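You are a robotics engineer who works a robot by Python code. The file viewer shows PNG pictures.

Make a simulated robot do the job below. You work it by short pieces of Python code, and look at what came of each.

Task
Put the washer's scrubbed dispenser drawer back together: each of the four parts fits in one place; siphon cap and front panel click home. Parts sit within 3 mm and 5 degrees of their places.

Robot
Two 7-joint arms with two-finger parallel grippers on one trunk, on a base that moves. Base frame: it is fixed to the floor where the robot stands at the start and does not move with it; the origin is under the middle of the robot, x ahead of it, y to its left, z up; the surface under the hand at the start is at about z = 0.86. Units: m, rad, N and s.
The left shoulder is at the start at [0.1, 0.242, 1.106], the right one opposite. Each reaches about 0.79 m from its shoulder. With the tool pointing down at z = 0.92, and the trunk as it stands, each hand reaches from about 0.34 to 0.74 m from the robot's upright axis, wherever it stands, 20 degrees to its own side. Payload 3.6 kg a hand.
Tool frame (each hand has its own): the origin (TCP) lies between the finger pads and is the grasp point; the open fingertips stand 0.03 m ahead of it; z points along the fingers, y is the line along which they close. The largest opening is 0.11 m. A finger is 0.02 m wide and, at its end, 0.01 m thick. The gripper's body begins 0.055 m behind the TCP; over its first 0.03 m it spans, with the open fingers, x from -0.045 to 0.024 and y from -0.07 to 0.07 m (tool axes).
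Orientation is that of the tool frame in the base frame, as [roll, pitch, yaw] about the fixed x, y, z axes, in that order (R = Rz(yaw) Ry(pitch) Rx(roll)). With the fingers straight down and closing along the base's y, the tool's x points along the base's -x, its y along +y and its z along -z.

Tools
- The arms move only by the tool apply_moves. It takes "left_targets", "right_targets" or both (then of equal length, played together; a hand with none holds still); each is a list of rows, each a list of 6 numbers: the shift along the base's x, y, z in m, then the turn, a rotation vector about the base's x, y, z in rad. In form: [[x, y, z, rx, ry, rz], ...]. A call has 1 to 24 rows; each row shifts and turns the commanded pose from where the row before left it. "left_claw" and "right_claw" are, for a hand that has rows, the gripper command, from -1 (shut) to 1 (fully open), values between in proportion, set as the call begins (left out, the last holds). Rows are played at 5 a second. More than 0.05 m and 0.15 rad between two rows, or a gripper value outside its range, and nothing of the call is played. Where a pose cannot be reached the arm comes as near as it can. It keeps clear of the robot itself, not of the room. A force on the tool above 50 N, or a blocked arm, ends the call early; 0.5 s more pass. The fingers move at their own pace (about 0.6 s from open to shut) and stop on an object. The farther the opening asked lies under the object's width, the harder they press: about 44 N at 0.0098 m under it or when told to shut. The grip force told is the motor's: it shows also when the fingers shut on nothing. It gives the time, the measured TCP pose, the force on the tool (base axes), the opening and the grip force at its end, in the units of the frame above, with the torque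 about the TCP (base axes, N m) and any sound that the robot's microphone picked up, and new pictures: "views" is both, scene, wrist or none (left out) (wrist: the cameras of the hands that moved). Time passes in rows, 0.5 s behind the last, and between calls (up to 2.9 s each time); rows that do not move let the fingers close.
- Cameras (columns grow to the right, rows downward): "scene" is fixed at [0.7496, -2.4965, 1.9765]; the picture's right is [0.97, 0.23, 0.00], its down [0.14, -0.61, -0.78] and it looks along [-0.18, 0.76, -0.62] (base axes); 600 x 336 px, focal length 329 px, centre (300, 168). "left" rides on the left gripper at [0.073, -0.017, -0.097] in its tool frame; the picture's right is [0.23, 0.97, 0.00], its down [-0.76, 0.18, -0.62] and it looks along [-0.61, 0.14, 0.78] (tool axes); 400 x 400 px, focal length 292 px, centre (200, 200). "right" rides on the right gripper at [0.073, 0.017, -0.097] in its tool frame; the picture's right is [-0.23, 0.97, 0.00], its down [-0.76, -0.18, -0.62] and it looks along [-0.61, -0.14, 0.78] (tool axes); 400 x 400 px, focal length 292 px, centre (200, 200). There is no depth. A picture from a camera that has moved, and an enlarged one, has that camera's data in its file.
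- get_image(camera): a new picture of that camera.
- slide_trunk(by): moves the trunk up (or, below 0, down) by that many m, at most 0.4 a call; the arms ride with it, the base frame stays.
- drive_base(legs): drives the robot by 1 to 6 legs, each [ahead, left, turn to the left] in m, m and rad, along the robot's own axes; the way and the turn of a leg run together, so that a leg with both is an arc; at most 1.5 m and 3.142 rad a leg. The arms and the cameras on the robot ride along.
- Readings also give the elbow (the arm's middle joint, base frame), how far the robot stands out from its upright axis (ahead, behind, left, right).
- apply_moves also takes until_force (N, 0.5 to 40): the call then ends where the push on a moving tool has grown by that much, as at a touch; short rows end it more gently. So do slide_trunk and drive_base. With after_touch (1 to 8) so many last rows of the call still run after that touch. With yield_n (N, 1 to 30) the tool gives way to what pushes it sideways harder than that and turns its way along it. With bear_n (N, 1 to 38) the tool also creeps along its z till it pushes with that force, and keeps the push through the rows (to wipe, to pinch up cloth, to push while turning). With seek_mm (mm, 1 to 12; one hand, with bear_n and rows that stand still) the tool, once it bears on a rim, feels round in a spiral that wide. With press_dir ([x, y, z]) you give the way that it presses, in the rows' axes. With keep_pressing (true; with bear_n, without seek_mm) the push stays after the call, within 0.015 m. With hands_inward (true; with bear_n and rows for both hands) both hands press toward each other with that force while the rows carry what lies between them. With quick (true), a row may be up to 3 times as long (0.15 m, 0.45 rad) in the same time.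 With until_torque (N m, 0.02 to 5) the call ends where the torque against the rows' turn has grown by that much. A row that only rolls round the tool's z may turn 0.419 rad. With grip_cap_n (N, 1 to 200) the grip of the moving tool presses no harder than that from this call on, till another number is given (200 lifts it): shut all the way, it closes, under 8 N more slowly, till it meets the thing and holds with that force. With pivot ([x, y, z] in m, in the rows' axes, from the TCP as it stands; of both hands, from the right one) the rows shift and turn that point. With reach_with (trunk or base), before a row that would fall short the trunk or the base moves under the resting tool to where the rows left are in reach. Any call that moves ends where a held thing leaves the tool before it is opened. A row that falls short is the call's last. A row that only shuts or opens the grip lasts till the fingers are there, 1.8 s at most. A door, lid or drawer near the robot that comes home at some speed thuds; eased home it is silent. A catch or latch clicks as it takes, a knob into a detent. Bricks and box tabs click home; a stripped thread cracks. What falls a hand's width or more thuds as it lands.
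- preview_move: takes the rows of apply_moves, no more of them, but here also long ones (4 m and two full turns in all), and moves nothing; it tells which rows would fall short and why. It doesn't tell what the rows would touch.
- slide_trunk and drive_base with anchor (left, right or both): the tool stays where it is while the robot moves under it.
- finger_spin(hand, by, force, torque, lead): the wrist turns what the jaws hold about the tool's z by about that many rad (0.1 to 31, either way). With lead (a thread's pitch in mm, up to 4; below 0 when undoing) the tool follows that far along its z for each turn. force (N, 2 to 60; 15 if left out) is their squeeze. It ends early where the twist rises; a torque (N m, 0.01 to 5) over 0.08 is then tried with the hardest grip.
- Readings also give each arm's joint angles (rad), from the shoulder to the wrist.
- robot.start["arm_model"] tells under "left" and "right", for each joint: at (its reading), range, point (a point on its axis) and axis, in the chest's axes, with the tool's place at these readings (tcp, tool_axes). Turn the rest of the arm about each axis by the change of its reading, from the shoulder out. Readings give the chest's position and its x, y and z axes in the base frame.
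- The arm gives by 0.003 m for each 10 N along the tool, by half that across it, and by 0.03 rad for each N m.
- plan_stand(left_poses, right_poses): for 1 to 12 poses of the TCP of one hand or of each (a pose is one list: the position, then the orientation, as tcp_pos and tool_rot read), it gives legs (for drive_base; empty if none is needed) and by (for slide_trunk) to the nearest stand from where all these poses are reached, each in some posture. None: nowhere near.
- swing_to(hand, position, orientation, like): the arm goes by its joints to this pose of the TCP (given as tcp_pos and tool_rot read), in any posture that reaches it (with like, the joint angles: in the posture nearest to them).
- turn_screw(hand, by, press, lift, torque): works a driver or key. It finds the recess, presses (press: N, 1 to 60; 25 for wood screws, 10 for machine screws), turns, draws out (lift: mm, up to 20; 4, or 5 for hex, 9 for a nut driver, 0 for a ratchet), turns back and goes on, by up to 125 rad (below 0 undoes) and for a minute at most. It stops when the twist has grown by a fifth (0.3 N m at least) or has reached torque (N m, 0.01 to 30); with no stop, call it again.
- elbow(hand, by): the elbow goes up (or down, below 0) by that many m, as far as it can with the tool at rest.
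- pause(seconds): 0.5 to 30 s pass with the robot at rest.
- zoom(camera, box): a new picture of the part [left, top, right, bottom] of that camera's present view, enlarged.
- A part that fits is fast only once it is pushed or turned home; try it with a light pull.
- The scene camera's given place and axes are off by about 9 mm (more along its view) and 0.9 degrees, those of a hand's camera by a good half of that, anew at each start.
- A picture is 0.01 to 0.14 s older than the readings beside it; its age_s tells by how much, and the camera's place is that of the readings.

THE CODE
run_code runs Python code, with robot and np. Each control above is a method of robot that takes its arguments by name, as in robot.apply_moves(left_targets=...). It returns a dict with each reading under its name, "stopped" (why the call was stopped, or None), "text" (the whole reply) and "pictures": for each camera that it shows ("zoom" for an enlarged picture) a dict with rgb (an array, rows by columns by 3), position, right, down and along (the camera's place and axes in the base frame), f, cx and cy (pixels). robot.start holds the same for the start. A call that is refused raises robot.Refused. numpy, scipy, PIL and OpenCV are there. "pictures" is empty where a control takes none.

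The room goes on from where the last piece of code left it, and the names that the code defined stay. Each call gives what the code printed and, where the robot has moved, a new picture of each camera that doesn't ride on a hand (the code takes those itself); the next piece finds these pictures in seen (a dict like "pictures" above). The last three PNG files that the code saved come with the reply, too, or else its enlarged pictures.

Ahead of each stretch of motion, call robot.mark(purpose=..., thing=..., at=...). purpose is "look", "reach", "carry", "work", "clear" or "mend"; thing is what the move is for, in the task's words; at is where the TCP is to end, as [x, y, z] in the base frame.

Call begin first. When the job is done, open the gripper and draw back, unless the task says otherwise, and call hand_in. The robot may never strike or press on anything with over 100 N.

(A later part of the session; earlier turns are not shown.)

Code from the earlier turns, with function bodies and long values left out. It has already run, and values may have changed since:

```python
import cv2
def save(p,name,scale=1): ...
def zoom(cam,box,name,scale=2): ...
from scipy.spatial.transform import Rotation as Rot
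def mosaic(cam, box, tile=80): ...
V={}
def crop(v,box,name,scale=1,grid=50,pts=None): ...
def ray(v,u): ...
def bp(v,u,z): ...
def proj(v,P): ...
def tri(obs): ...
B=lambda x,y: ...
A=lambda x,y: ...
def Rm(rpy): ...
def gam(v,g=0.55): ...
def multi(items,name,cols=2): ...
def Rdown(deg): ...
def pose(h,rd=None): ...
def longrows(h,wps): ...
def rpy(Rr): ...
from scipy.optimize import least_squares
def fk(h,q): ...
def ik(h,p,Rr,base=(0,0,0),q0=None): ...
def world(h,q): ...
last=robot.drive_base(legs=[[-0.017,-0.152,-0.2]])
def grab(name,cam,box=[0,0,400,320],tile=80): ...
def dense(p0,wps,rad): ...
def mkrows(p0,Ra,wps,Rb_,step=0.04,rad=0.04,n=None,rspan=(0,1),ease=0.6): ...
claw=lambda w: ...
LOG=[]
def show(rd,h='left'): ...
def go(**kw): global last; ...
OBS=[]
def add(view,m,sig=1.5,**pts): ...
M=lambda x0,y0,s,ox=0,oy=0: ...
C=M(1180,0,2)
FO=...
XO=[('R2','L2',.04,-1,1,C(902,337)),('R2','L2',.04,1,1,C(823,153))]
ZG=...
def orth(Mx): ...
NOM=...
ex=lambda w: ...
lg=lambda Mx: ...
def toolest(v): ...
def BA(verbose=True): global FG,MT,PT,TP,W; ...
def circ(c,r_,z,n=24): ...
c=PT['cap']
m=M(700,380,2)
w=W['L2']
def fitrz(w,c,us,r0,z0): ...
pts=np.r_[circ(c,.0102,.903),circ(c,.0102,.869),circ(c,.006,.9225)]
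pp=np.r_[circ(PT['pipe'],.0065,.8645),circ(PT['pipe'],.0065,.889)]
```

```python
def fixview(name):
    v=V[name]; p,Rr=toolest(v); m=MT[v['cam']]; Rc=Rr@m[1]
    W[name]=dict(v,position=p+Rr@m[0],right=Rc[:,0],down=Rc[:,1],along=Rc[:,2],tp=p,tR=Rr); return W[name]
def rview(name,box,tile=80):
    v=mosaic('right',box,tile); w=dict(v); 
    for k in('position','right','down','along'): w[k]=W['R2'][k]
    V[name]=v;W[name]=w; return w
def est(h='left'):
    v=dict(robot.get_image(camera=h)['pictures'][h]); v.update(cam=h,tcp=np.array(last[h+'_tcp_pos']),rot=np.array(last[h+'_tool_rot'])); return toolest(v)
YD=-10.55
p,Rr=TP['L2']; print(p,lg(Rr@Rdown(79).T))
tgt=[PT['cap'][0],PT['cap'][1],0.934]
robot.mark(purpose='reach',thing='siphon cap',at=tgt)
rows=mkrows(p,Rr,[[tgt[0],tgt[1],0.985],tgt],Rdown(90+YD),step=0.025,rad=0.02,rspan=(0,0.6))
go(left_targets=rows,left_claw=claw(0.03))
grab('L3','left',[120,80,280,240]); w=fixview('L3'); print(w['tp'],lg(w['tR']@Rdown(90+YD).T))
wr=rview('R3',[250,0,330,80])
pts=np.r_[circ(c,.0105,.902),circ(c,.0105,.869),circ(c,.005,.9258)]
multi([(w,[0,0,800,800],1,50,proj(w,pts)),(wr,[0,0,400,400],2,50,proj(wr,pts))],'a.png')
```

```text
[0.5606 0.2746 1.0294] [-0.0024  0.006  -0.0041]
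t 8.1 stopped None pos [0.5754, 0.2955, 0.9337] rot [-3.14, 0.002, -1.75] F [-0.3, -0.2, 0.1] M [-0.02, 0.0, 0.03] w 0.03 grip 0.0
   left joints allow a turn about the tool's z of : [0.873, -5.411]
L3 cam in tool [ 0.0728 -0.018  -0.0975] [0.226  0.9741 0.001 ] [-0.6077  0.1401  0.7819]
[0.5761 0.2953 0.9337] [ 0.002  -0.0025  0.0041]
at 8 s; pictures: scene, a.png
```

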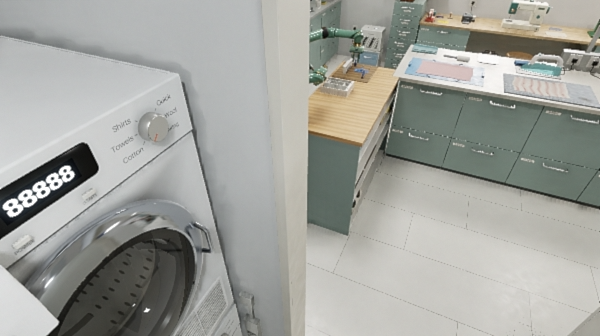

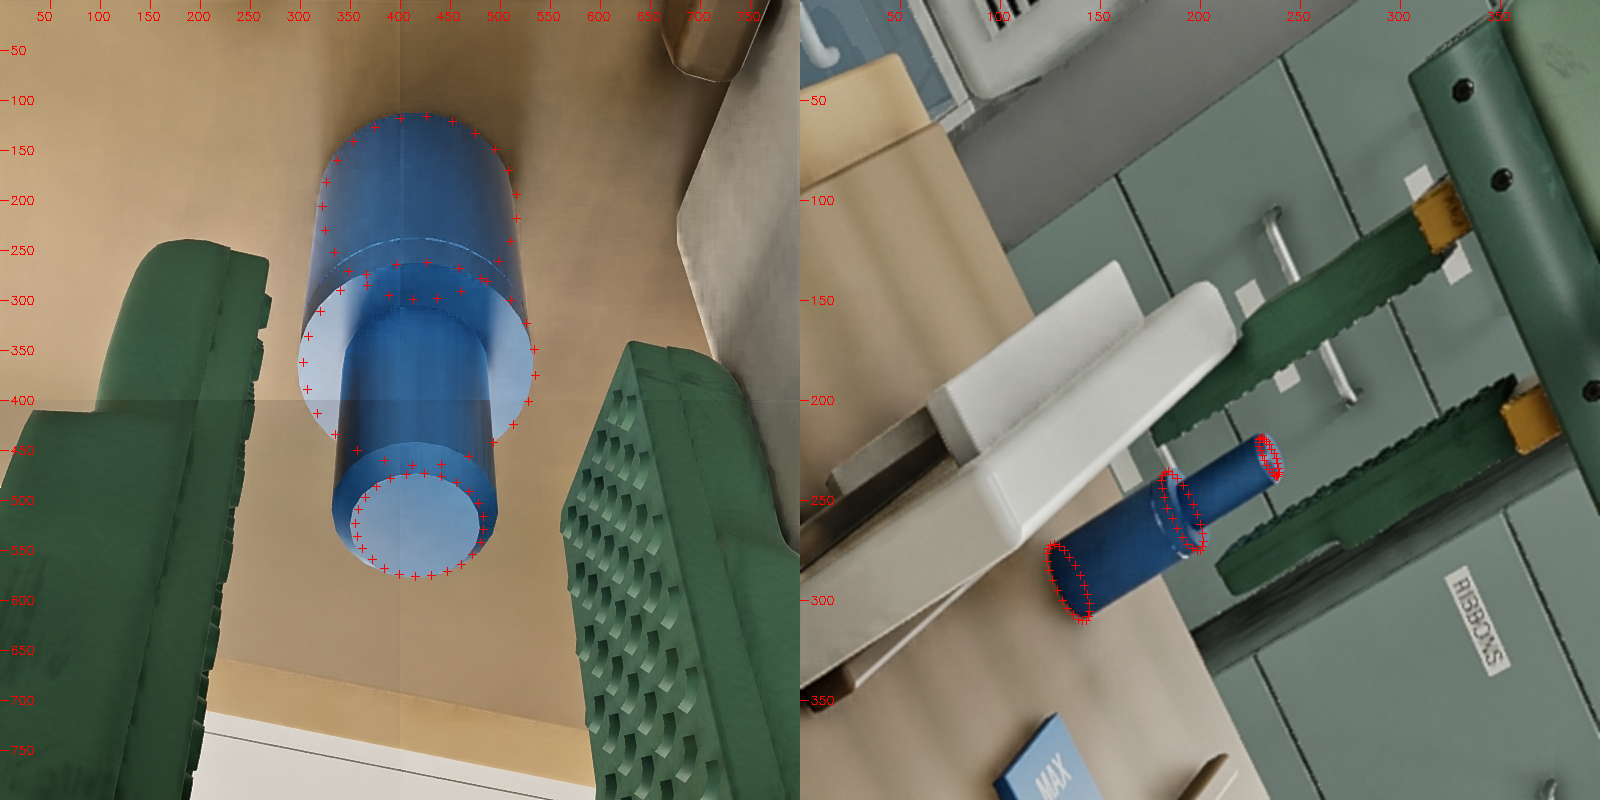

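```python
add('L3',M(0,0,1),cap=(415,525))
Z6=[0,0,0,0,0,0]
go(left_targets=[Z6],left_claw=-1)
grab('L4','left',[120,80,280,240]); w=fixview('L4'); print(w['tp'],lg(w['tR']@Rdown(90+YD).T))
wr=rview('R4',[250,0,330,80])
multi([(w,[0,0,800,800],1,50,proj(w,pts)),(wr,[0,0,400,400],2,50,proj(wr,pts))],'a.png')
```

```text
t 9.1 stopped None pos [0.5756, 0.2952, 0.9333] rot [-3.14, 0.002, -1.75] F [-0.5, 0.5, 0.1] M [0.03, 0.02, -0.01] w 0.0113 grip 44.1
   left_mean force : [-0.07, -0.06, 0.33]
   right_mean force : [0.16, -0.06, -0.13]
   left joints allow a turn about the tool's z of : [0.873, -5.411]
L4 cam in tool [ 0.0729 -0.0181 -0.0975] [0.226  0.9741 0.0006] [-0.6078  0.1405  0.7817]
[0.5763 0.2949 0.9333] [ 0.0021 -0.0023  0.0041]
at 9 s; pictures: scene, a.png
```

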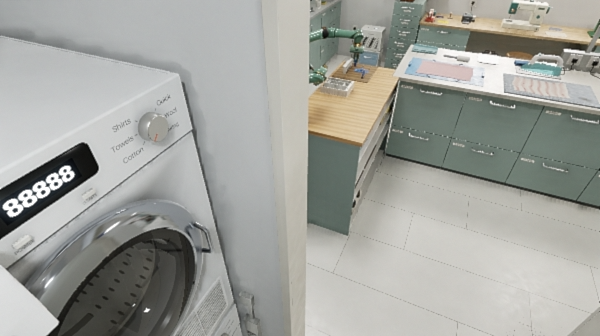

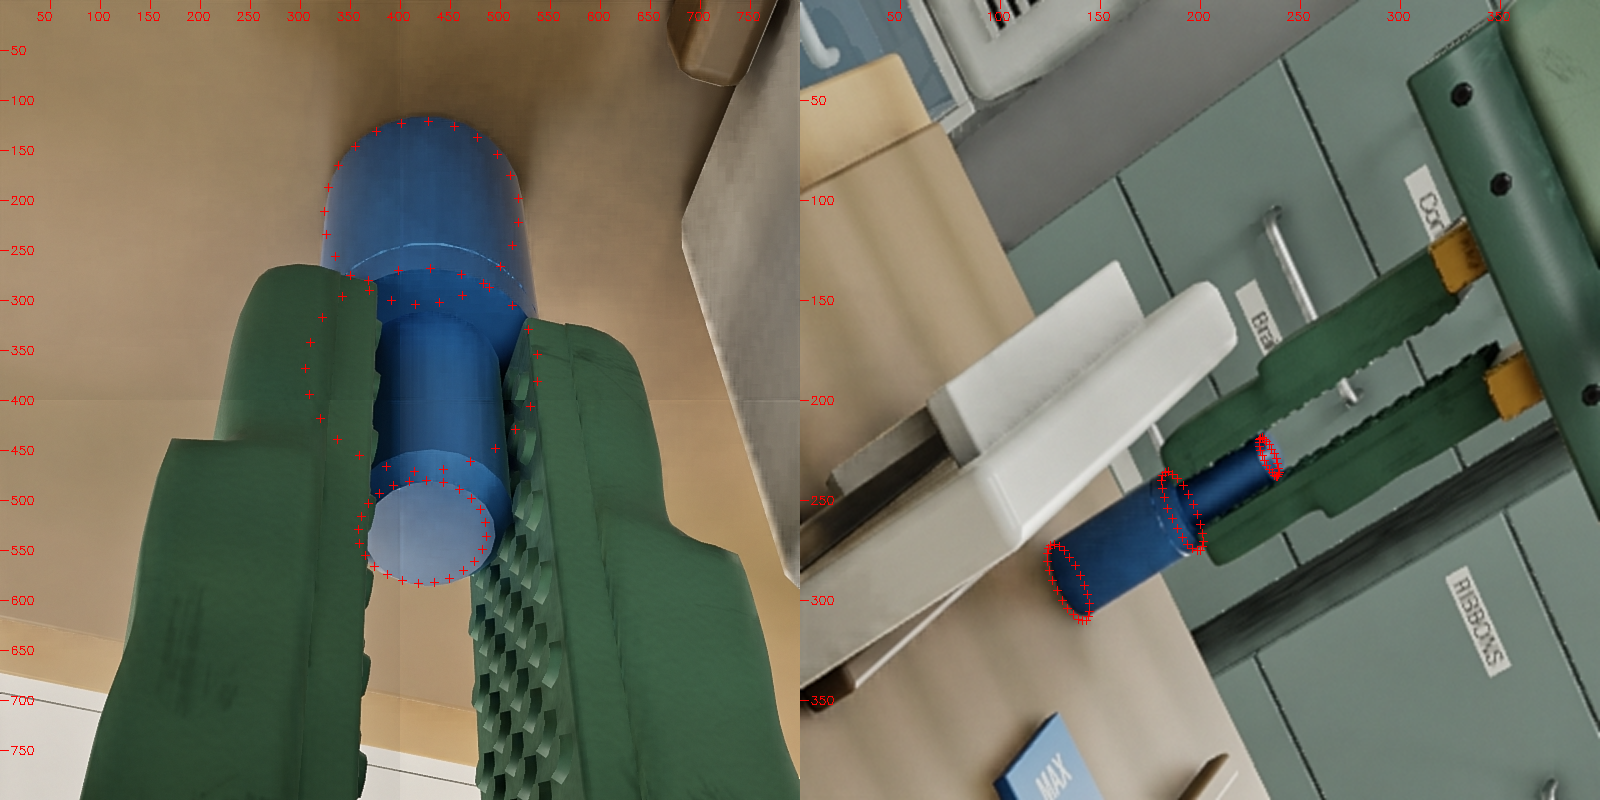

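```python
p,Rr=W['L4']['tp'],W['L4']['tR']
pipe=PT['pipe']; tgt=[pipe[0],pipe[1]+0.0003,0.998]
robot.mark(purpose='carry',thing='siphon cap',at=[pipe[0],pipe[1],0.93])
rows=mkrows(p,Rr,[[p[0],p[1],1.03],[tgt[0],tgt[1],1.03],tgt],ex(-0.5*lg(Rr@Rdown(90+YD).T))@Rr,step=0.045,rad=0.035)
print(len(rows),robot.preview_move(left_targets=rows)['text'])
go(left_targets=rows)
grab('L5','left',[0,0,400,240]); w=fixview('L5'); print(w['tp'],lg(w['tR']@Rdown(90+YD).T))
wr=rview('R5',[160,0,320,160])
def tool2w(w,P): return w['tp']+np.asarray(P)@w['tR'].T
capT=np.r_[circ([0.0004,0],.0105,.0643),circ([0.0004,0],.0105,.0313),circ([0.0004,0],.005,.0075)]
pts=np.r_[tool2w(w,capT),circ(pipe,.004,.8928),list(PT.values())]
crop(w,[0,0,2000,1200],'a.png',0.8,100,proj(w,pts)); crop(wr,[0,0,800,800],'b.png',1.5,50,proj(wr,pts))
```

```text
17 every row is in reach
t 12.8 stopped None pos [0.4499, -0.1575, 0.998] rot [-3.14, 0.002, -1.75] F [-0.2, 0.3, 0.2] M [0.06, 0.0, 0.0] w 0.0113 grip 43.8
   left joints allow a turn about the tool's z of : [2.094, -4.363]
L5 cam in tool [ 0.0727 -0.0159 -0.0966] [0.2263 0.9741 0.0022] [-0.6069  0.1393  0.7825]
[ 0.4496 -0.1575  0.9975] [ 0.0014 -0.003   0.0043]
at 13 s; pictures: scene, a.png, b.png
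```

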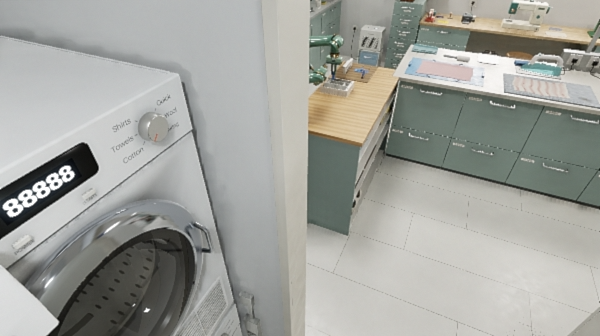

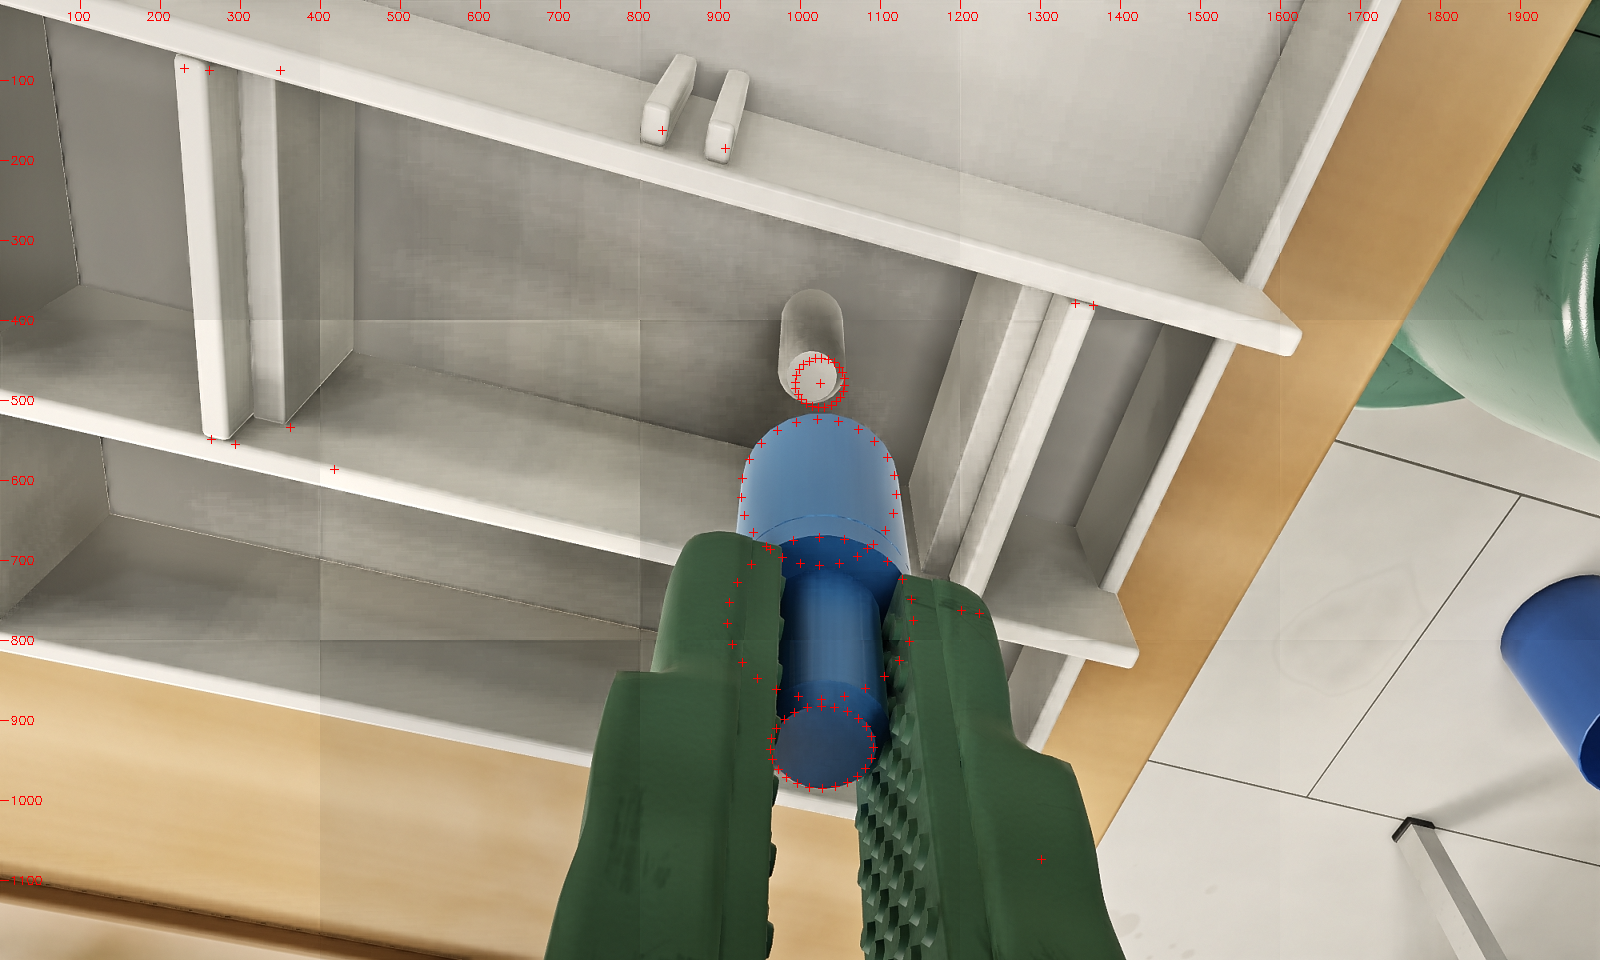

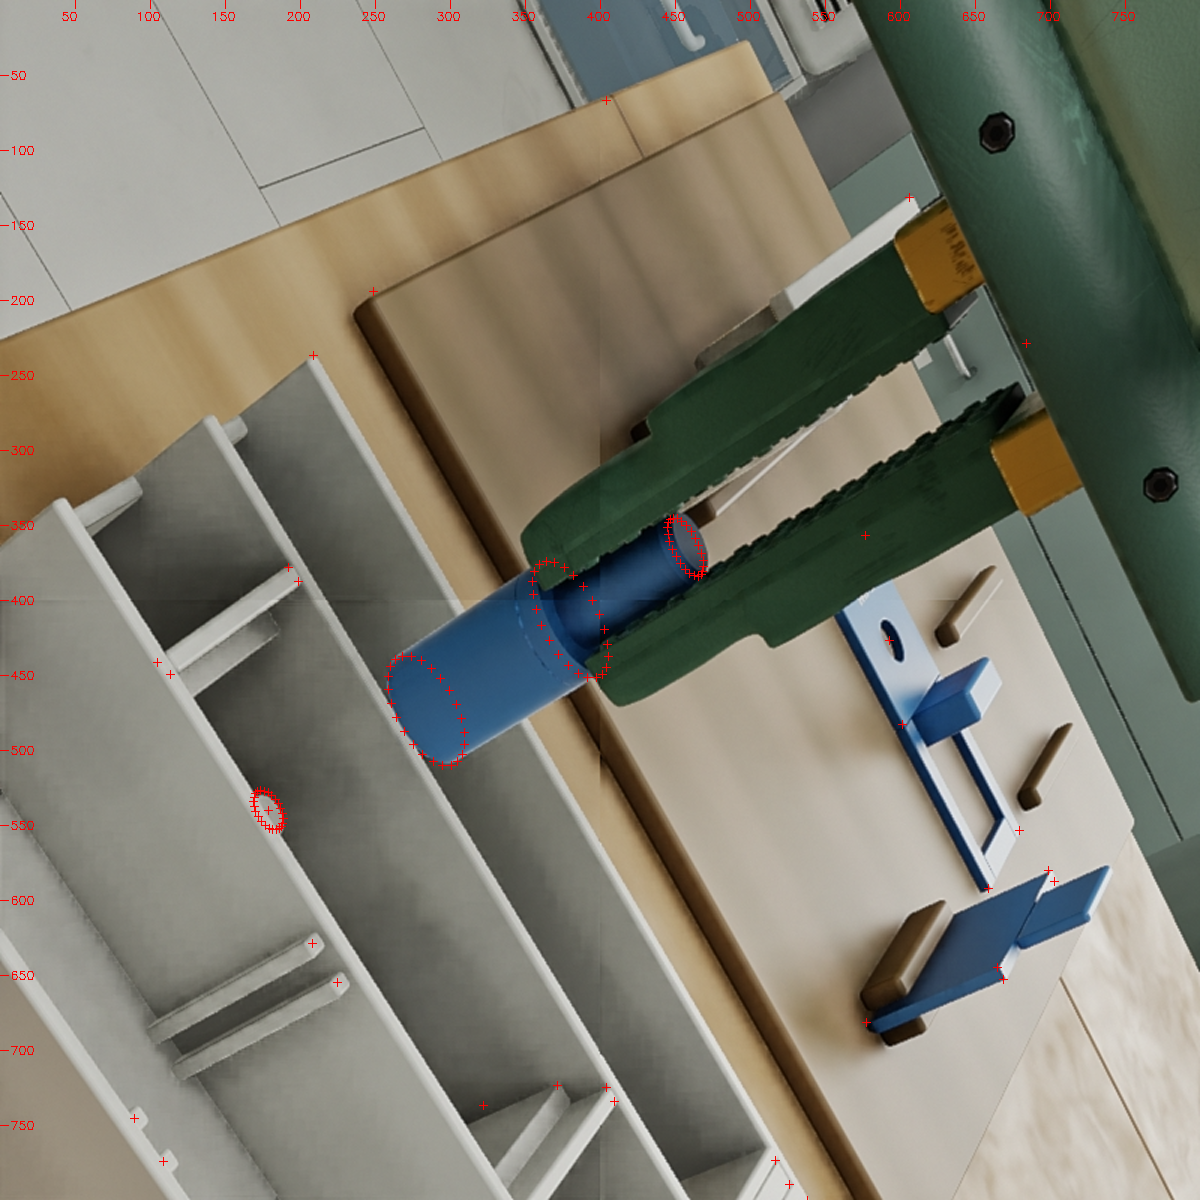

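```python
add('L5',M(0,0,0.8),pipe=(812,377),rL_f=(656,123),rL_n=(721,141))
add('L5',M(0,0,0.8),sig=3,cf_fl=(202,435),cf_nl=(232,441),ledge_nl=(284,421))
BA()
def off(v): return np.array([v['x0'],v['y0']])*v['s']
def register(name,ref='R2'):
    w=W[name]; r0=W[ref]; g0=cv2.cvtColor(r0['rgb'],cv2.COLOR_RGB2GRAY).astype('f4'); g1=cv2.cvtColor(w['rgb'],cv2.COLOR_RGB2GRAY).astype('f4')
    for k in('position','right','down','along'): w[k]=r0[k]
    Ps=[];us=[];h=16;sr=10
    for n,P in PT.items():
        u0=proj(r0,P); a=np.round(u0).astype(int); b=(a+off(r0)-off(w)).astype(int)
        if min(a)<h or min(b)<h+sr or b[0]>g1.shape[1]-h-sr-1 or b[1]>g1.shape[0]-h-sr-1: continue
        T=g0[a[1]-h:a[1]+h+1,a[0]-h:a[0]+h+1]; S=g1[b[1]-h-sr:b[1]+h+sr+1,b[0]-h-sr:b[0]+h+sr+1]
        if cv2.cornerMinEigenVal(T,25)[h,h]<3: continue
        cc=cv2.matchTemplate(S,T,cv2.TM_CCOEFF_NORMED); j,i=np.unravel_index(cc.argmax(),cc.shape)
        if cc.max()<0.93 or min(i,j)==0 or max(i,j)==2*sr: continue
        yy,xx=np.mgrid[-1:2,-1:2]; co=np.linalg.lstsq(np.c_[xx.ravel()**2,yy.ravel()**2,(xx*yy).ravel(),xx.ravel(),yy.ravel(),np.ones(9)],cc[j-1:j+2,i-1:i+2].ravel(),rcond=None)[0]
        d=np.clip(-np.linalg.solve([[2*co[0],co[2]],[co[2],2*co[1]]],co[3:5]),-1,1)
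        Ps.append(P);us.append(u0+off(r0)-off(w)+[i-sr+d[0],j-sr+d[1]])
    def mk(x):
        D=ex(x[3:]); return dict(w,position=r0['position']+x[:3],right=D@r0['right'],down=D@r0['down'],along=D@r0['along'])
    if len(Ps)<2: print('few'); return w
    so=least_squares(lambda x:np.r_[(proj(mk(x),np.array(Ps))-us).ravel()/0.4,x[:3]/.0005,x[3:]/.002],np.zeros(6),x_scale=.001,loss='soft_l1')
    print('reg',len(Ps),(so.x*1000).round(2),np.median(np.abs(so.fun[:-6]))*0.4); W[name]=mk(so.x); return W[name]
wr=register('R5'); w=W['L5']; pipe=PT['pipe']
print('pipe',pipe,'tool',w['tp'],lg(w['tR']@Rdown(90+YD).T))
def bpt(w,u,z):
    o,d=ray(w,u); o=w['tR'].T@(o-w['tp']); d=w['tR'].T@d; return o+d*(z-o[2])/d[2]
zc=TP['L3'][0][2]-0.0004-PT['cap'][2]; print('zc',zc,'cap top in tool',bpt(w,(823/.8,747/.8),zc),'bottom near edge',bpt(w,(818/.8,413/.8),zc+0.057), 'pipe in tool',w['tR'].T@(pipe-w['tp']))
pts=np.r_[tool2w(w,capT),circ(pipe,.004,pipe[2])]
multi([(w,[800,330,1250,1030],1.6,50,proj(w,pts)),(wr,[140,310,500,600],2.5,50,proj(wr,pts))],'a.png')
```

```text
L0 rms 0.75 [] dpose [-0.   0.1  0.   0.   0.   0.3]
L1 rms 0.49 [] dpose [ 0.6 -0.1 -0.1 -0.2 -0.3 -0.4]
L2 rms 0.67 [] dpose [ 0.1 -0.1 -0.1 -0.   0.  -0.1]
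L3 rms 0.06 [] dpose [-0.1 -0.1 -0.  -0.   0.  -0. ]
L5 rms 1.0 [] dpose [-0.2  0.3 -0.1  0.1  0.2  0.2]
R0 rms 0.43 [] dpose [-0.2  0.4  0.3  0.5 -0.1  1. ]
R1 rms 0.39 [] dpose [-0.1 -1.  -0.1 -1.1 -0.1 -0.9]
R2 rms 0.74 [('seam', array([-1.6,  3.3]))] dpose [ 0.   0.2 -0.   0.5  0.3  0. ]
x [ 0.1 -1.4]
x [1.8 1. ]
mount [ -6.5  -0.7  13.7   4.1 -15.6  -8.9  -4.   -4.8   9.9   8.2  -3.1  -3.3] 
sd [0.5 0.3 0.9 1.4 1.6 1.3 0.5 0.3 0.9 1.4 1.4 1.2] 
finger [-0.0003 -0.0003  0.0008 -0.0014  0.0016] [0.0004 0.0001 0.0002 0.001  0.0081] cost 32.99715519542305
Traceback (most recent call last):
  File "code19", line 24, in <module>
    wr=register('R5'); w=W['L5']; pipe=PT['pipe']
  File "code19", line 6, in register
    w=W[name]; r0=W[ref]; g0=cv2.cvtColor(r0['rgb'],cv2.COLOR_RGB2GRAY).astype('f4'); g1=cv2.cvtColor(w['rgb'],cv2.COLOR_RGB2GRAY).astype('f4')
      ~^^^^^^
KeyError: 'R5'
at 13 s; pictures: none, as the robot has not moved
```

```python
W['R5']=dict(V['R5'])
wr=register('R5'); w=W['L5']; pipe=PT['pipe']
print('pipe',pipe,'tool',w['tp'],lg(w['tR']@Rdown(90+YD).T))
def bpt(w,u,z):
    o,d=ray(w,u); o=w['tR'].T@(o-w['tp']); d=w['tR'].T@d; return o+d*(z-o[2])/d[2]
zc=TP['L3'][0][2]-0.0004-PT['cap'][2]; print('zc',zc,'cap top in tool',bpt(w,(823/.8,747/.8),zc),'bottom near edge',bpt(w,(818/.8,413/.8),zc+0.057), 'pipe in tool',w['tR'].T@(pipe-w['tp']))
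pts=np.r_[tool2w(w,capT),circ(pipe,.004,pipe[2])]
multi([(w,[800,330,1250,1030],1.6,50,proj(w,pts)),(wr,[140,310,500,600],2.5,50,proj(wr,pts))],'a.png')
```

```text
reg 22 [-0.47 -0.13 -0.2  -0.46 -0.63  0.04] 0.06069031478556042
pipe [ 0.4505 -0.1585  0.8919] tool [ 0.4494 -0.1573  0.9975] [ 0.0015 -0.0029  0.0045]
zc 0.007458792584853935 cap top in tool [0.0002 0.0001 0.0075] bottom near edge [ 0.0109 -0.0028  0.0645] pipe in tool [ 0.0012 -0.0011  0.1056]
at 13 s; pictures: a.png
```

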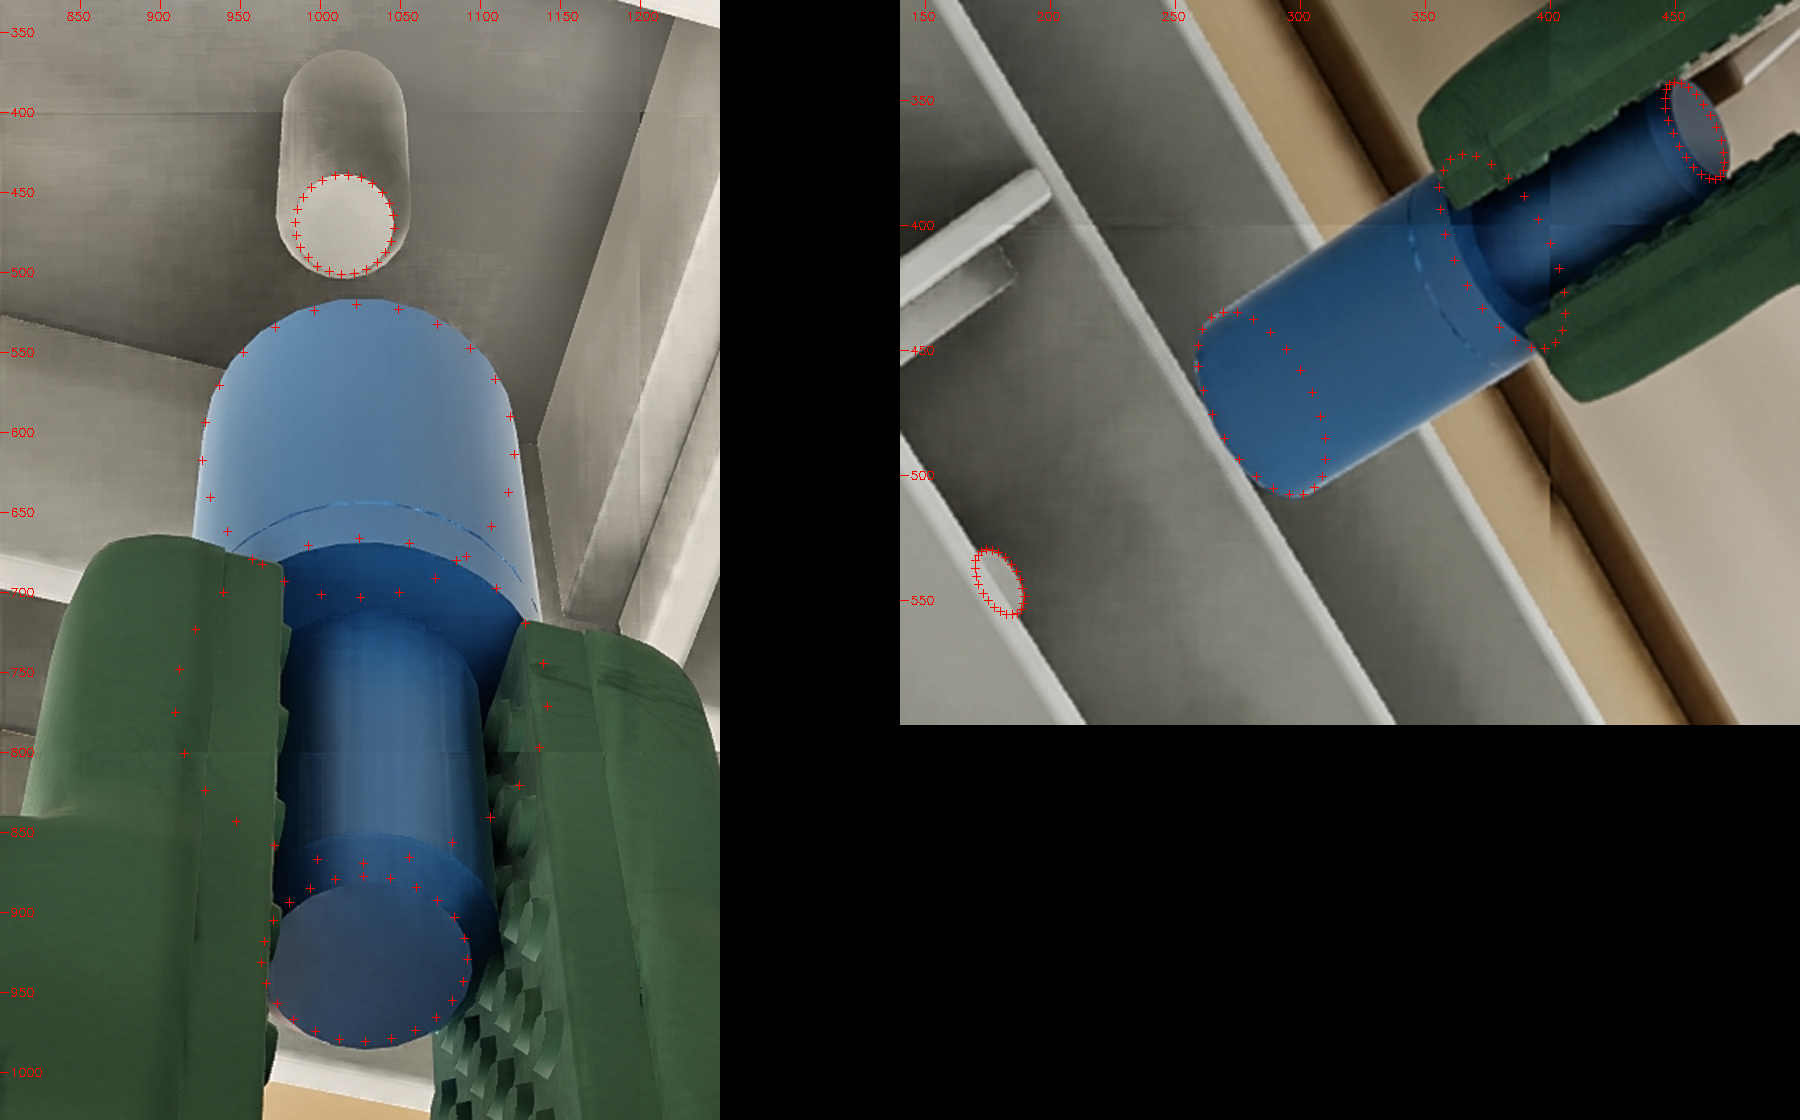

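```python
d=pipe-tool2w(w,[0.0006,0.0001,0.0645]); print(d)
robot.mark(purpose='carry',thing='siphon cap',at=[pipe[0],pipe[1],0.928])
rows=[[d[0]/2,d[1]/2,-0.012,0,0,0],[d[0]/2,d[1]/2,-0.016,0,0,0],[0,0,-0.008,0,0,0]]
go(left_targets=rows)
go(left_targets=[[0,0,-0.004,0,0,0]]*6+[[0,0,-0.002,0,0,0]]*6,until_force=6)
print(last['text'])
wr=rview('R6',[160,60,320,220]); wr=register('R6')
grab('L6','left',[120,80,280,240]); w=fixview('L6'); print(w['tp'])
multi([(w,[0,0,800,800],1,50,proj(w,tool2w(w,capT))),(wr,[0,0,400,400],2,50,proj(wr,tool2w(w,capT)))],'a.png')
```

```text
[ 0.0012 -0.0007 -0.0411]
t 13.8 stopped None pos [0.4503, -0.1603, 0.9639] rot [-3.14, 0.002, -1.75] F [0.5, -0.4, 0.0] M [0.02, 0.01, -0.03] w 0.0113 grip 44.2
   left joints allow a turn about the tool's z of : [2.269, -4.189]
t 15.2 stopped stopped in row 5 (left hand): the force on the tool changed by as much as was asked; the commanded pose now lies on the row's line, as far along as the tool got pos [0.4492, -0.16, 0.9557] rot [-3.14, 0.002, -1.75] F [0.4, -0.1, 0.2] M [-0.03, 0.01, -0.01] w 0.0113 grip 44.2
   left joints allow a turn about the tool's z of : [2.269, -4.189]
   stopped in row 5 (left hand) : the force on the tool changed by as much as was asked; the commanded pose now lies on the row's line, as far along as the tool got
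time: 15.2
left_tcp_pos: [0.4492, -0.16, 0.9557]
left_tool_rot: [-3.14, 0.002, -1.75]
left_contact_force: [0.4, -0.1, 0.2]
left_moment: [-0.03, 0.01, -0.01]
left_gripper_width: 0.0113
left_finger_force: 44.2
left_joint angles: [1.766, 0.475, -1.401, 1.859, -2.299, 2.145, -0.915]
left_elbow: [0.4189, 0.1236, 1.1014]
right_tcp_pos: [0.4043, -0.4408, 1.0749]
right_tool_rot: [1.981, -0.433, 3.022]
right_contact_force: [-0.4, -0.2, 0.6]
right_moment: [0.0, -0.03, 0.0]
right_gripper_width: 0.11
right_finger_force: 0.0
right_joint angles: [1.735, 1.072, -1.361, 1.655, -0.92, 1.595, -2.88]
right_elbow: [0.1391, -0.6972, 1.1018]
left joints allow a turn about the tool's z of: [2.269, -4.189]
trunk travel left (down, up): [-0.223, 0.54]
robot x, y, heading: [-0.0346, -0.1508, -0.198]
stands out: [0.578, 0.287, 0.421, 0.571]
chest position: [0.0487, -0.1669, 1.111]
chest axes: [[0.9551, -0.1917, -0.2257], [0.1968, 0.9804, 0.0001], [0.2213, -0.0445, 0.9742]]
stopped in row 5 (left hand): the force on the tool changed by as much as was asked; the commanded pose now lies on the row's line, as far along as the tool got
reg 30 [-0.36  1.04  0.22  0.3   2.84 -2.19] 0.47446619555324787
L6 cam in tool [ 0.0724 -0.017  -0.0984] [0.2263 0.9741 0.001 ] [-0.6062  0.14    0.7829]
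[ 0.4494 -0.16    0.9561]
at 15 s; pictures: scene, a.png
```

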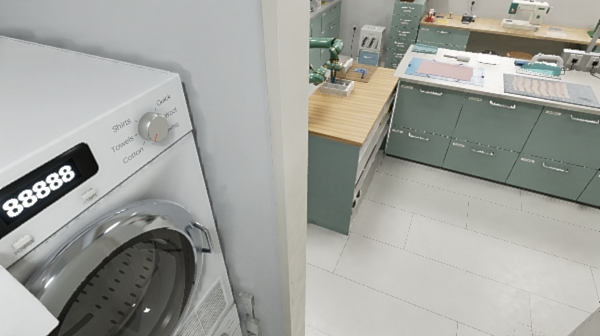

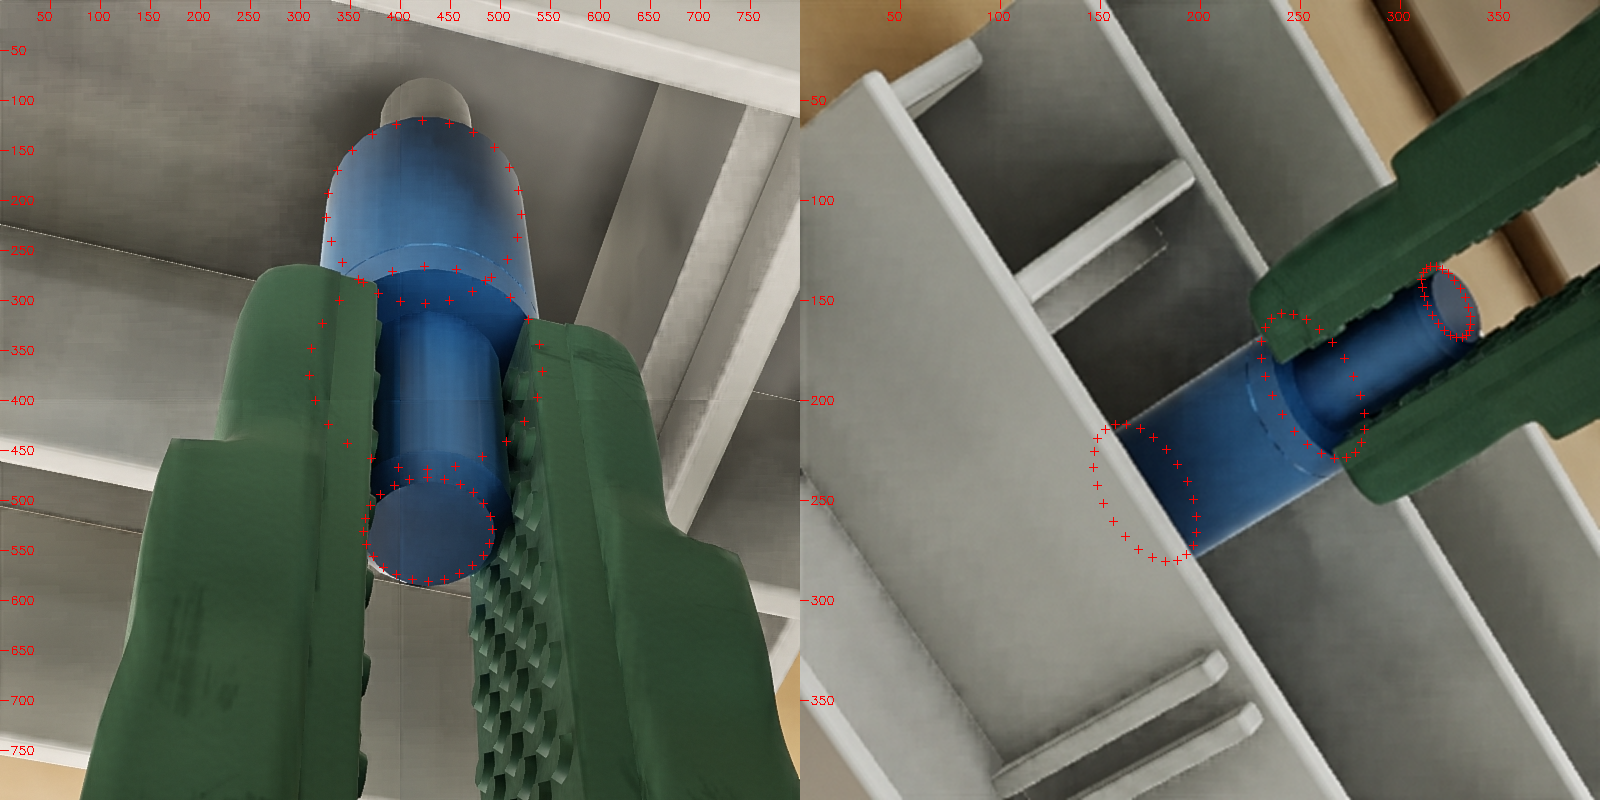

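```python
w5=W['L5']
a=bp(w5,(800+343/1.6,330+50/1.6),0.864); b=bp(w,(425,77),0.864); print('pipe base edge',a,b,a-b, a-pipe)
RD=Rot.from_euler('z',YD,degrees=True).as_matrix()
D0=np.mean([PT[k] for k in('d_nr','d_nl','d_fl','d_fr')],0); D0[2]=0
loc=lambda P:(np.asarray(P)-D0)@RD
for n in PT:
    if n[0] in 'dsrmlpc' or n[:2] in('bL','bR'): print(n,loc(PT[n]))
print('floor line L5',loc(bp(w5,(352/.8,351/.8),.864)),loc(bp(w5,(750/.8,446/.8),.864)),'L6',loc(bp(w,(0,224),.864)),loc(bp(w,(250,281),.864)))
print('right wall L5',loc(bp(w5,(640/.8,180/.8),.9095)),loc(bp(w5,(975/.8,273/.8),.9095)),'L6',loc(bp(w,(335,0),.9095)),loc(bp(w,(800,118),.9095)))
print('cap bottom',loc(tool2w(w,[0.0006,0.0001,0.0645])),'pipe',loc(pipe))
def fkw(rd,h='left'):
    p,Rr,_=fk(h,rd[h+'_joint angles']); Cx=orth(np.array(rd['chest axes']).T); return np.array(rd['chest position'])+Cx@p
for kw,rd in LOG: print(rd['left_tcp_pos'],fkw(rd),np.sum(kw['left_targets'],0)[:3],rd['chest position'],rd['right_tcp_pos'],rd['left_elbow'])
```

```text
pipe base edge [ 0.4511 -0.164   0.864 ] [ 0.4496 -0.1653  0.864 ] [0.0015 0.0013 0.    ] [ 0.0006 -0.0055 -0.0279]
bL_f [0.098  0.0861 0.9097]
bL_n [0.0914 0.0861 0.9097]
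bR_f [ 0.0979 -0.0866  0.9096]
bR_n [ 0.0912 -0.0865  0.9096]
cap [0.0013 0.4841 0.9258]
cf_fl [0.0491 0.0407 0.9093]
cf_fr [ 0.0486 -0.0094  0.9097]
cf_nl [0.0452 0.0407 0.9094]
cf_nr [ 0.0461 -0.0096  0.9085]
cn_fl [-0.0715  0.0408  0.9094]
cn_fr [-0.0712 -0.0098  0.9082]
cn_nl [-0.0747  0.0408  0.9092]
cn_nr [-0.0741 -0.0099  0.9072]
d_fl [0.105  0.09   0.9095]
d_fr [ 0.105  -0.0902  0.9095]
d_nl [-0.105   0.0901  0.9096]
d_nr [-0.1051 -0.0899  0.9095]
ledge_nl [0.0406 0.0406 0.8994]
ledge_nr [ 0.0404 -0.0098  0.8994]
m1 [ 0.0418 -0.0523  0.8687]
m2 [ 0.0418 -0.0463  0.8687]
m3 [0.0418 0.0645 0.8687]
p_ledge_nl [-0.0587  0.4507  0.922 ]
pipe [-0.04    0.0156  0.8919]
rL_f [-0.0108 -0.0168  0.9075]
rL_n [-0.0194 -0.0168  0.9075]
rR_f [-0.0109 -0.0838  0.9074]
rR_n [-0.0192 -0.0836  0.9074]
sL_fl [0.0977 0.0655 0.9096]
sL_fr [0.0977 0.0344 0.9096]
sL_nl [0.0915 0.0655 0.9097]
sL_nr [0.0916 0.0344 0.9096]
sR_fl [ 0.0976 -0.0348  0.9096]
sR_fr [ 0.0975 -0.066   0.9096]
sR_nl [ 0.0914 -0.0347  0.9095]
sR_nr [ 0.0912 -0.0659  0.9096]
seam [-0.1356  0.4331  0.8587]
floor line L5 [0.0407 0.0413 0.864 ] [-0.034  0.041  0.864] L6 [0.0087 0.0404 0.864 ] [-0.024   0.0404  0.864 ]
right wall L5 [-0.0099 -0.0101  0.9095] [-0.0568 -0.0098  0.9095] L6 [-0.0262 -0.0116  0.9095] [-0.0693 -0.0118  0.9095]
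cap bottom [-0.0408  0.0133  0.8916] pipe [-0.04    0.0156  0.8919]
[0.561, 0.2744, 1.0284] [0.5604 0.2752 1.0301] [ 0.252   0.3477 -0.1379] [0.0475, -0.1657, 1.1119] [0.4046, -0.4412, 1.0758] [0.284, 0.3256, 1.1519]
[0.5754, 0.2955, 0.9337] [0.5751 0.2958 0.9351] [ 0.016   0.0197 -0.0954] [0.0474, -0.1657, 1.1119] [0.4043, -0.4415, 1.0753] [0.2866, 0.3277, 1.1144]
[0.5756, 0.2952, 0.9333] [0.5759 0.2951 0.9351] [0 0 0] [0.0475, -0.1657, 1.1119] [0.4045, -0.4406, 1.0748] [0.2866, 0.3277, 1.1144]
[0.4499, -0.1575, 0.998] [ 0.4491 -0.157   0.9998] [-0.1268 -0.4531  0.0647] [0.0488, -0.1668, 1.111] [0.4045, -0.4406, 1.075] [0.4214, 0.127, 1.1282]
[0.4503, -0.1603, 0.9639] [ 0.4497 -0.1612  0.9656] [ 0.0012 -0.0007 -0.036 ] [0.0488, -0.167, 1.111] [0.4044, -0.4408, 1.0748] [0.4219, 0.1238, 1.1049]
[0.4492, -0.16, 0.9557] [ 0.4494 -0.1605  0.9579] [ 0.     0.    -0.036] [0.0487, -0.1669, 1.111] [0.4043, -0.4408, 1.0749] [0.4189, 0.1236, 1.1014]
at 15 s; pictures: none, as the robot has not moved
```

```python
go(left_targets=[[-0.0003,0.001,0,0,0,0]]+[[0,0,-0.002,0,0,0]]*3+[[0,0,-0.003,0,0,0]]*8,until_force=6)
def look(n,lbox=[120,80,280,240],rbox=[160,60,320,220]):
    global w,wr
    rview('R'+n,rbox); wr=register('R'+n)
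    grab('L'+n,'left',lbox); w=fixview('L'+n); print('tool',w['tp'],lg(w['tR']@Rdown(90+YD).T))
look('7')
multi([(w,[0,0,800,800],1,50,proj(w,tool2w(w,capT))),(wr,[0,0,400,400],2,50,proj(wr,tool2w(w,capT)))],'a.png')
```

```text
t 18.4 stopped stopped in row 12 (left hand): the force on the tool changed by as much as was asked; the commanded pose now lies on the row's line, as far along as the tool got pos [0.4484, -0.1581, 0.9302] rot [-3.14, 0.002, -1.75] F [-0.1, -0.2, 2.2] M [-0.04, 0.01, 0.0] w 0.0113 grip 43.7
   left joints allow a turn about the tool's z of : [2.269, -4.189]
   stopped in row 12 (left hand) : the force on the tool changed by as much as was asked; the commanded pose now lies on the row's line, as far along as the tool got
reg 30 [ 0.71  0.43  0.19  0.56  3.87 -0.72] 0.5473909634374365
L7 cam in tool [ 0.0734 -0.0164 -0.0977] [0.2256 0.9742 0.0007] [-0.6066  0.1399  0.7826]
tool [ 0.4483 -0.1585  0.9303] [ 0.0013 -0.0023  0.0039]
at 18 s; pictures: scene, a.png
```

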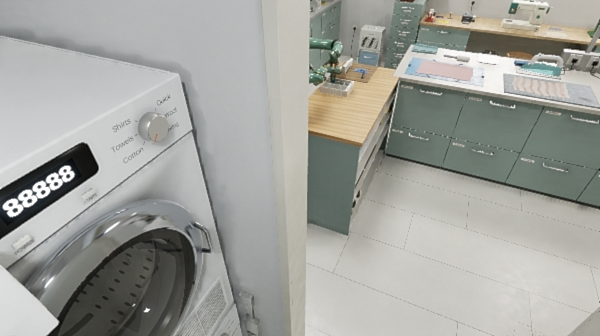

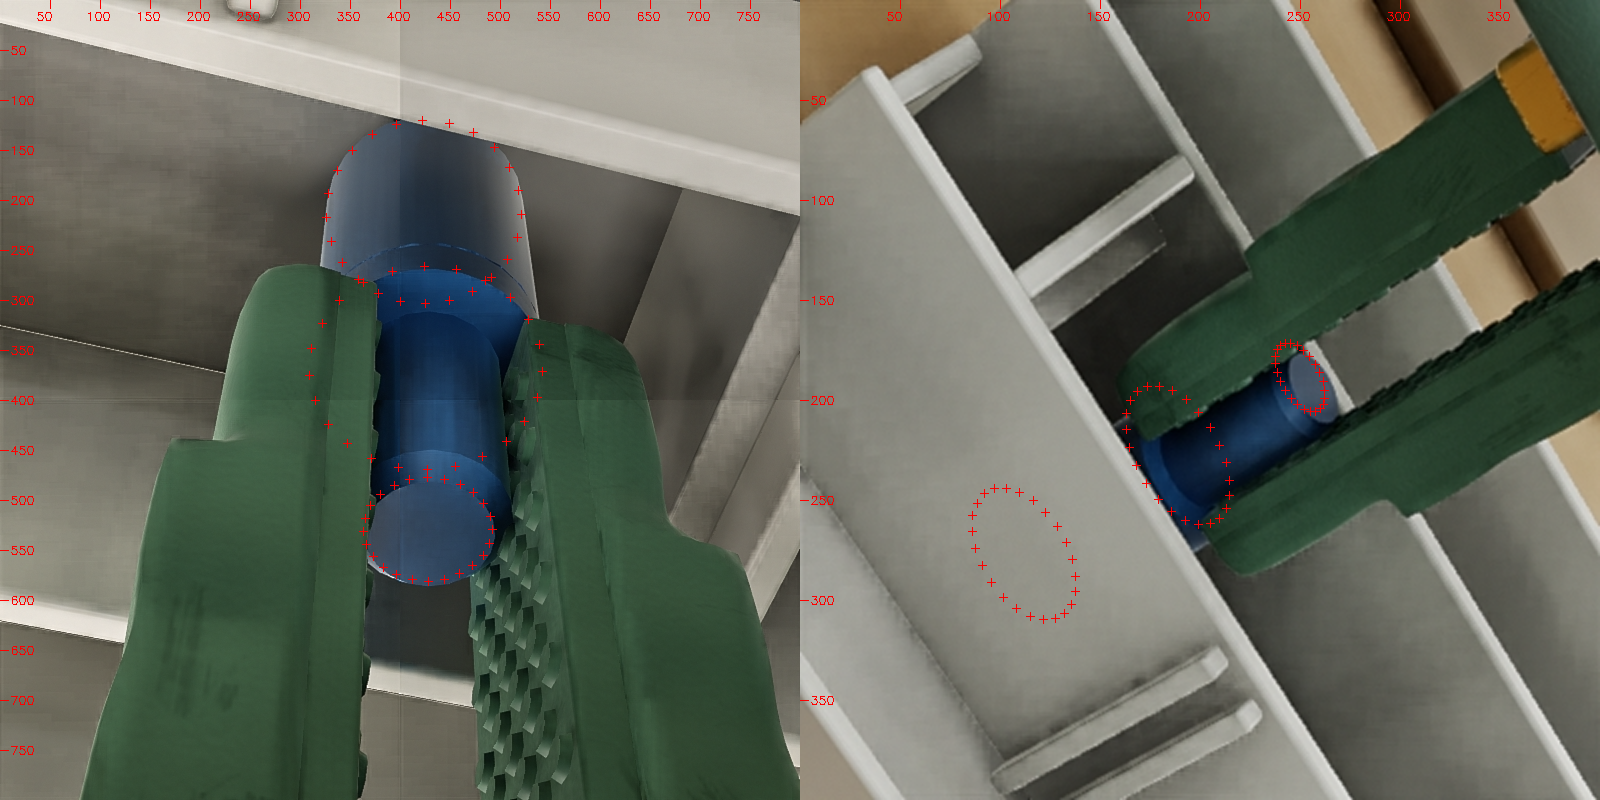

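```python
robot.mark(purpose='work',thing='siphon cap',at=[0.449,-0.1585,0.927])
go(left_targets=[[0,0,-0.0015,0,0,0]]*8,until_force=22)
print(last['text'][-500:])
look('8')
multi([(w,[0,0,800,800],1,50,proj(w,tool2w(w,capT))),(wr,[0,0,400,400],2,50,proj(wr,tool2w(w,capT)))],'a.png')
```

```text
t 20.7 stopped stopped in row 8 (left hand): the force on the tool changed by as much as was asked; the commanded pose now lies on the row's line, as far along as the tool got pos [0.4493, -0.1598, 0.9278] rot [-3.138, 0.004, -1.749] F [1.1, 0.6, 2.4] M [0.0, -0.05, 0.02] w 0.0113 grip 43.8
   left joints allow a turn about the tool's z of : [2.269, -4.189]
   heard : snap
   stopped in row 8 (left hand) : the force on the tool changed by as much as was asked; the commanded pose now lies on the row's line, as far along as the tool got
oints allow a turn about the tool's z of: [2.269, -4.189]
trunk travel left (down, up): [-0.223, 0.54]
robot x, y, heading: [-0.0346, -0.1508, -0.198]
stands out: [0.578, 0.286, 0.422, 0.571]
chest position: [0.0486, -0.1669, 1.1109]
chest axes: [[0.9551, -0.1917, -0.2258], [0.1968, 0.9804, 0.0001], [0.2213, -0.0445, 0.9742]]
heard: snap
stopped in row 8 (left hand): the force on the tool changed by as much as was asked; the commanded pose now lies on the row's line, as far along as the tool got
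reg 31 [-1.25  0.83  0.18  0.5   2.01 -2.76] 0.41106081422915963
L8 cam in tool [ 0.0707 -0.0166 -0.0996] [ 0.2285  0.9735 -0.002 ] [-0.6062  0.144   0.7822]
tool [ 0.4492 -0.1589  0.9289] [ 0.0032 -0.0033  0.0064]
at 21 s; pictures: scene, a.png
```

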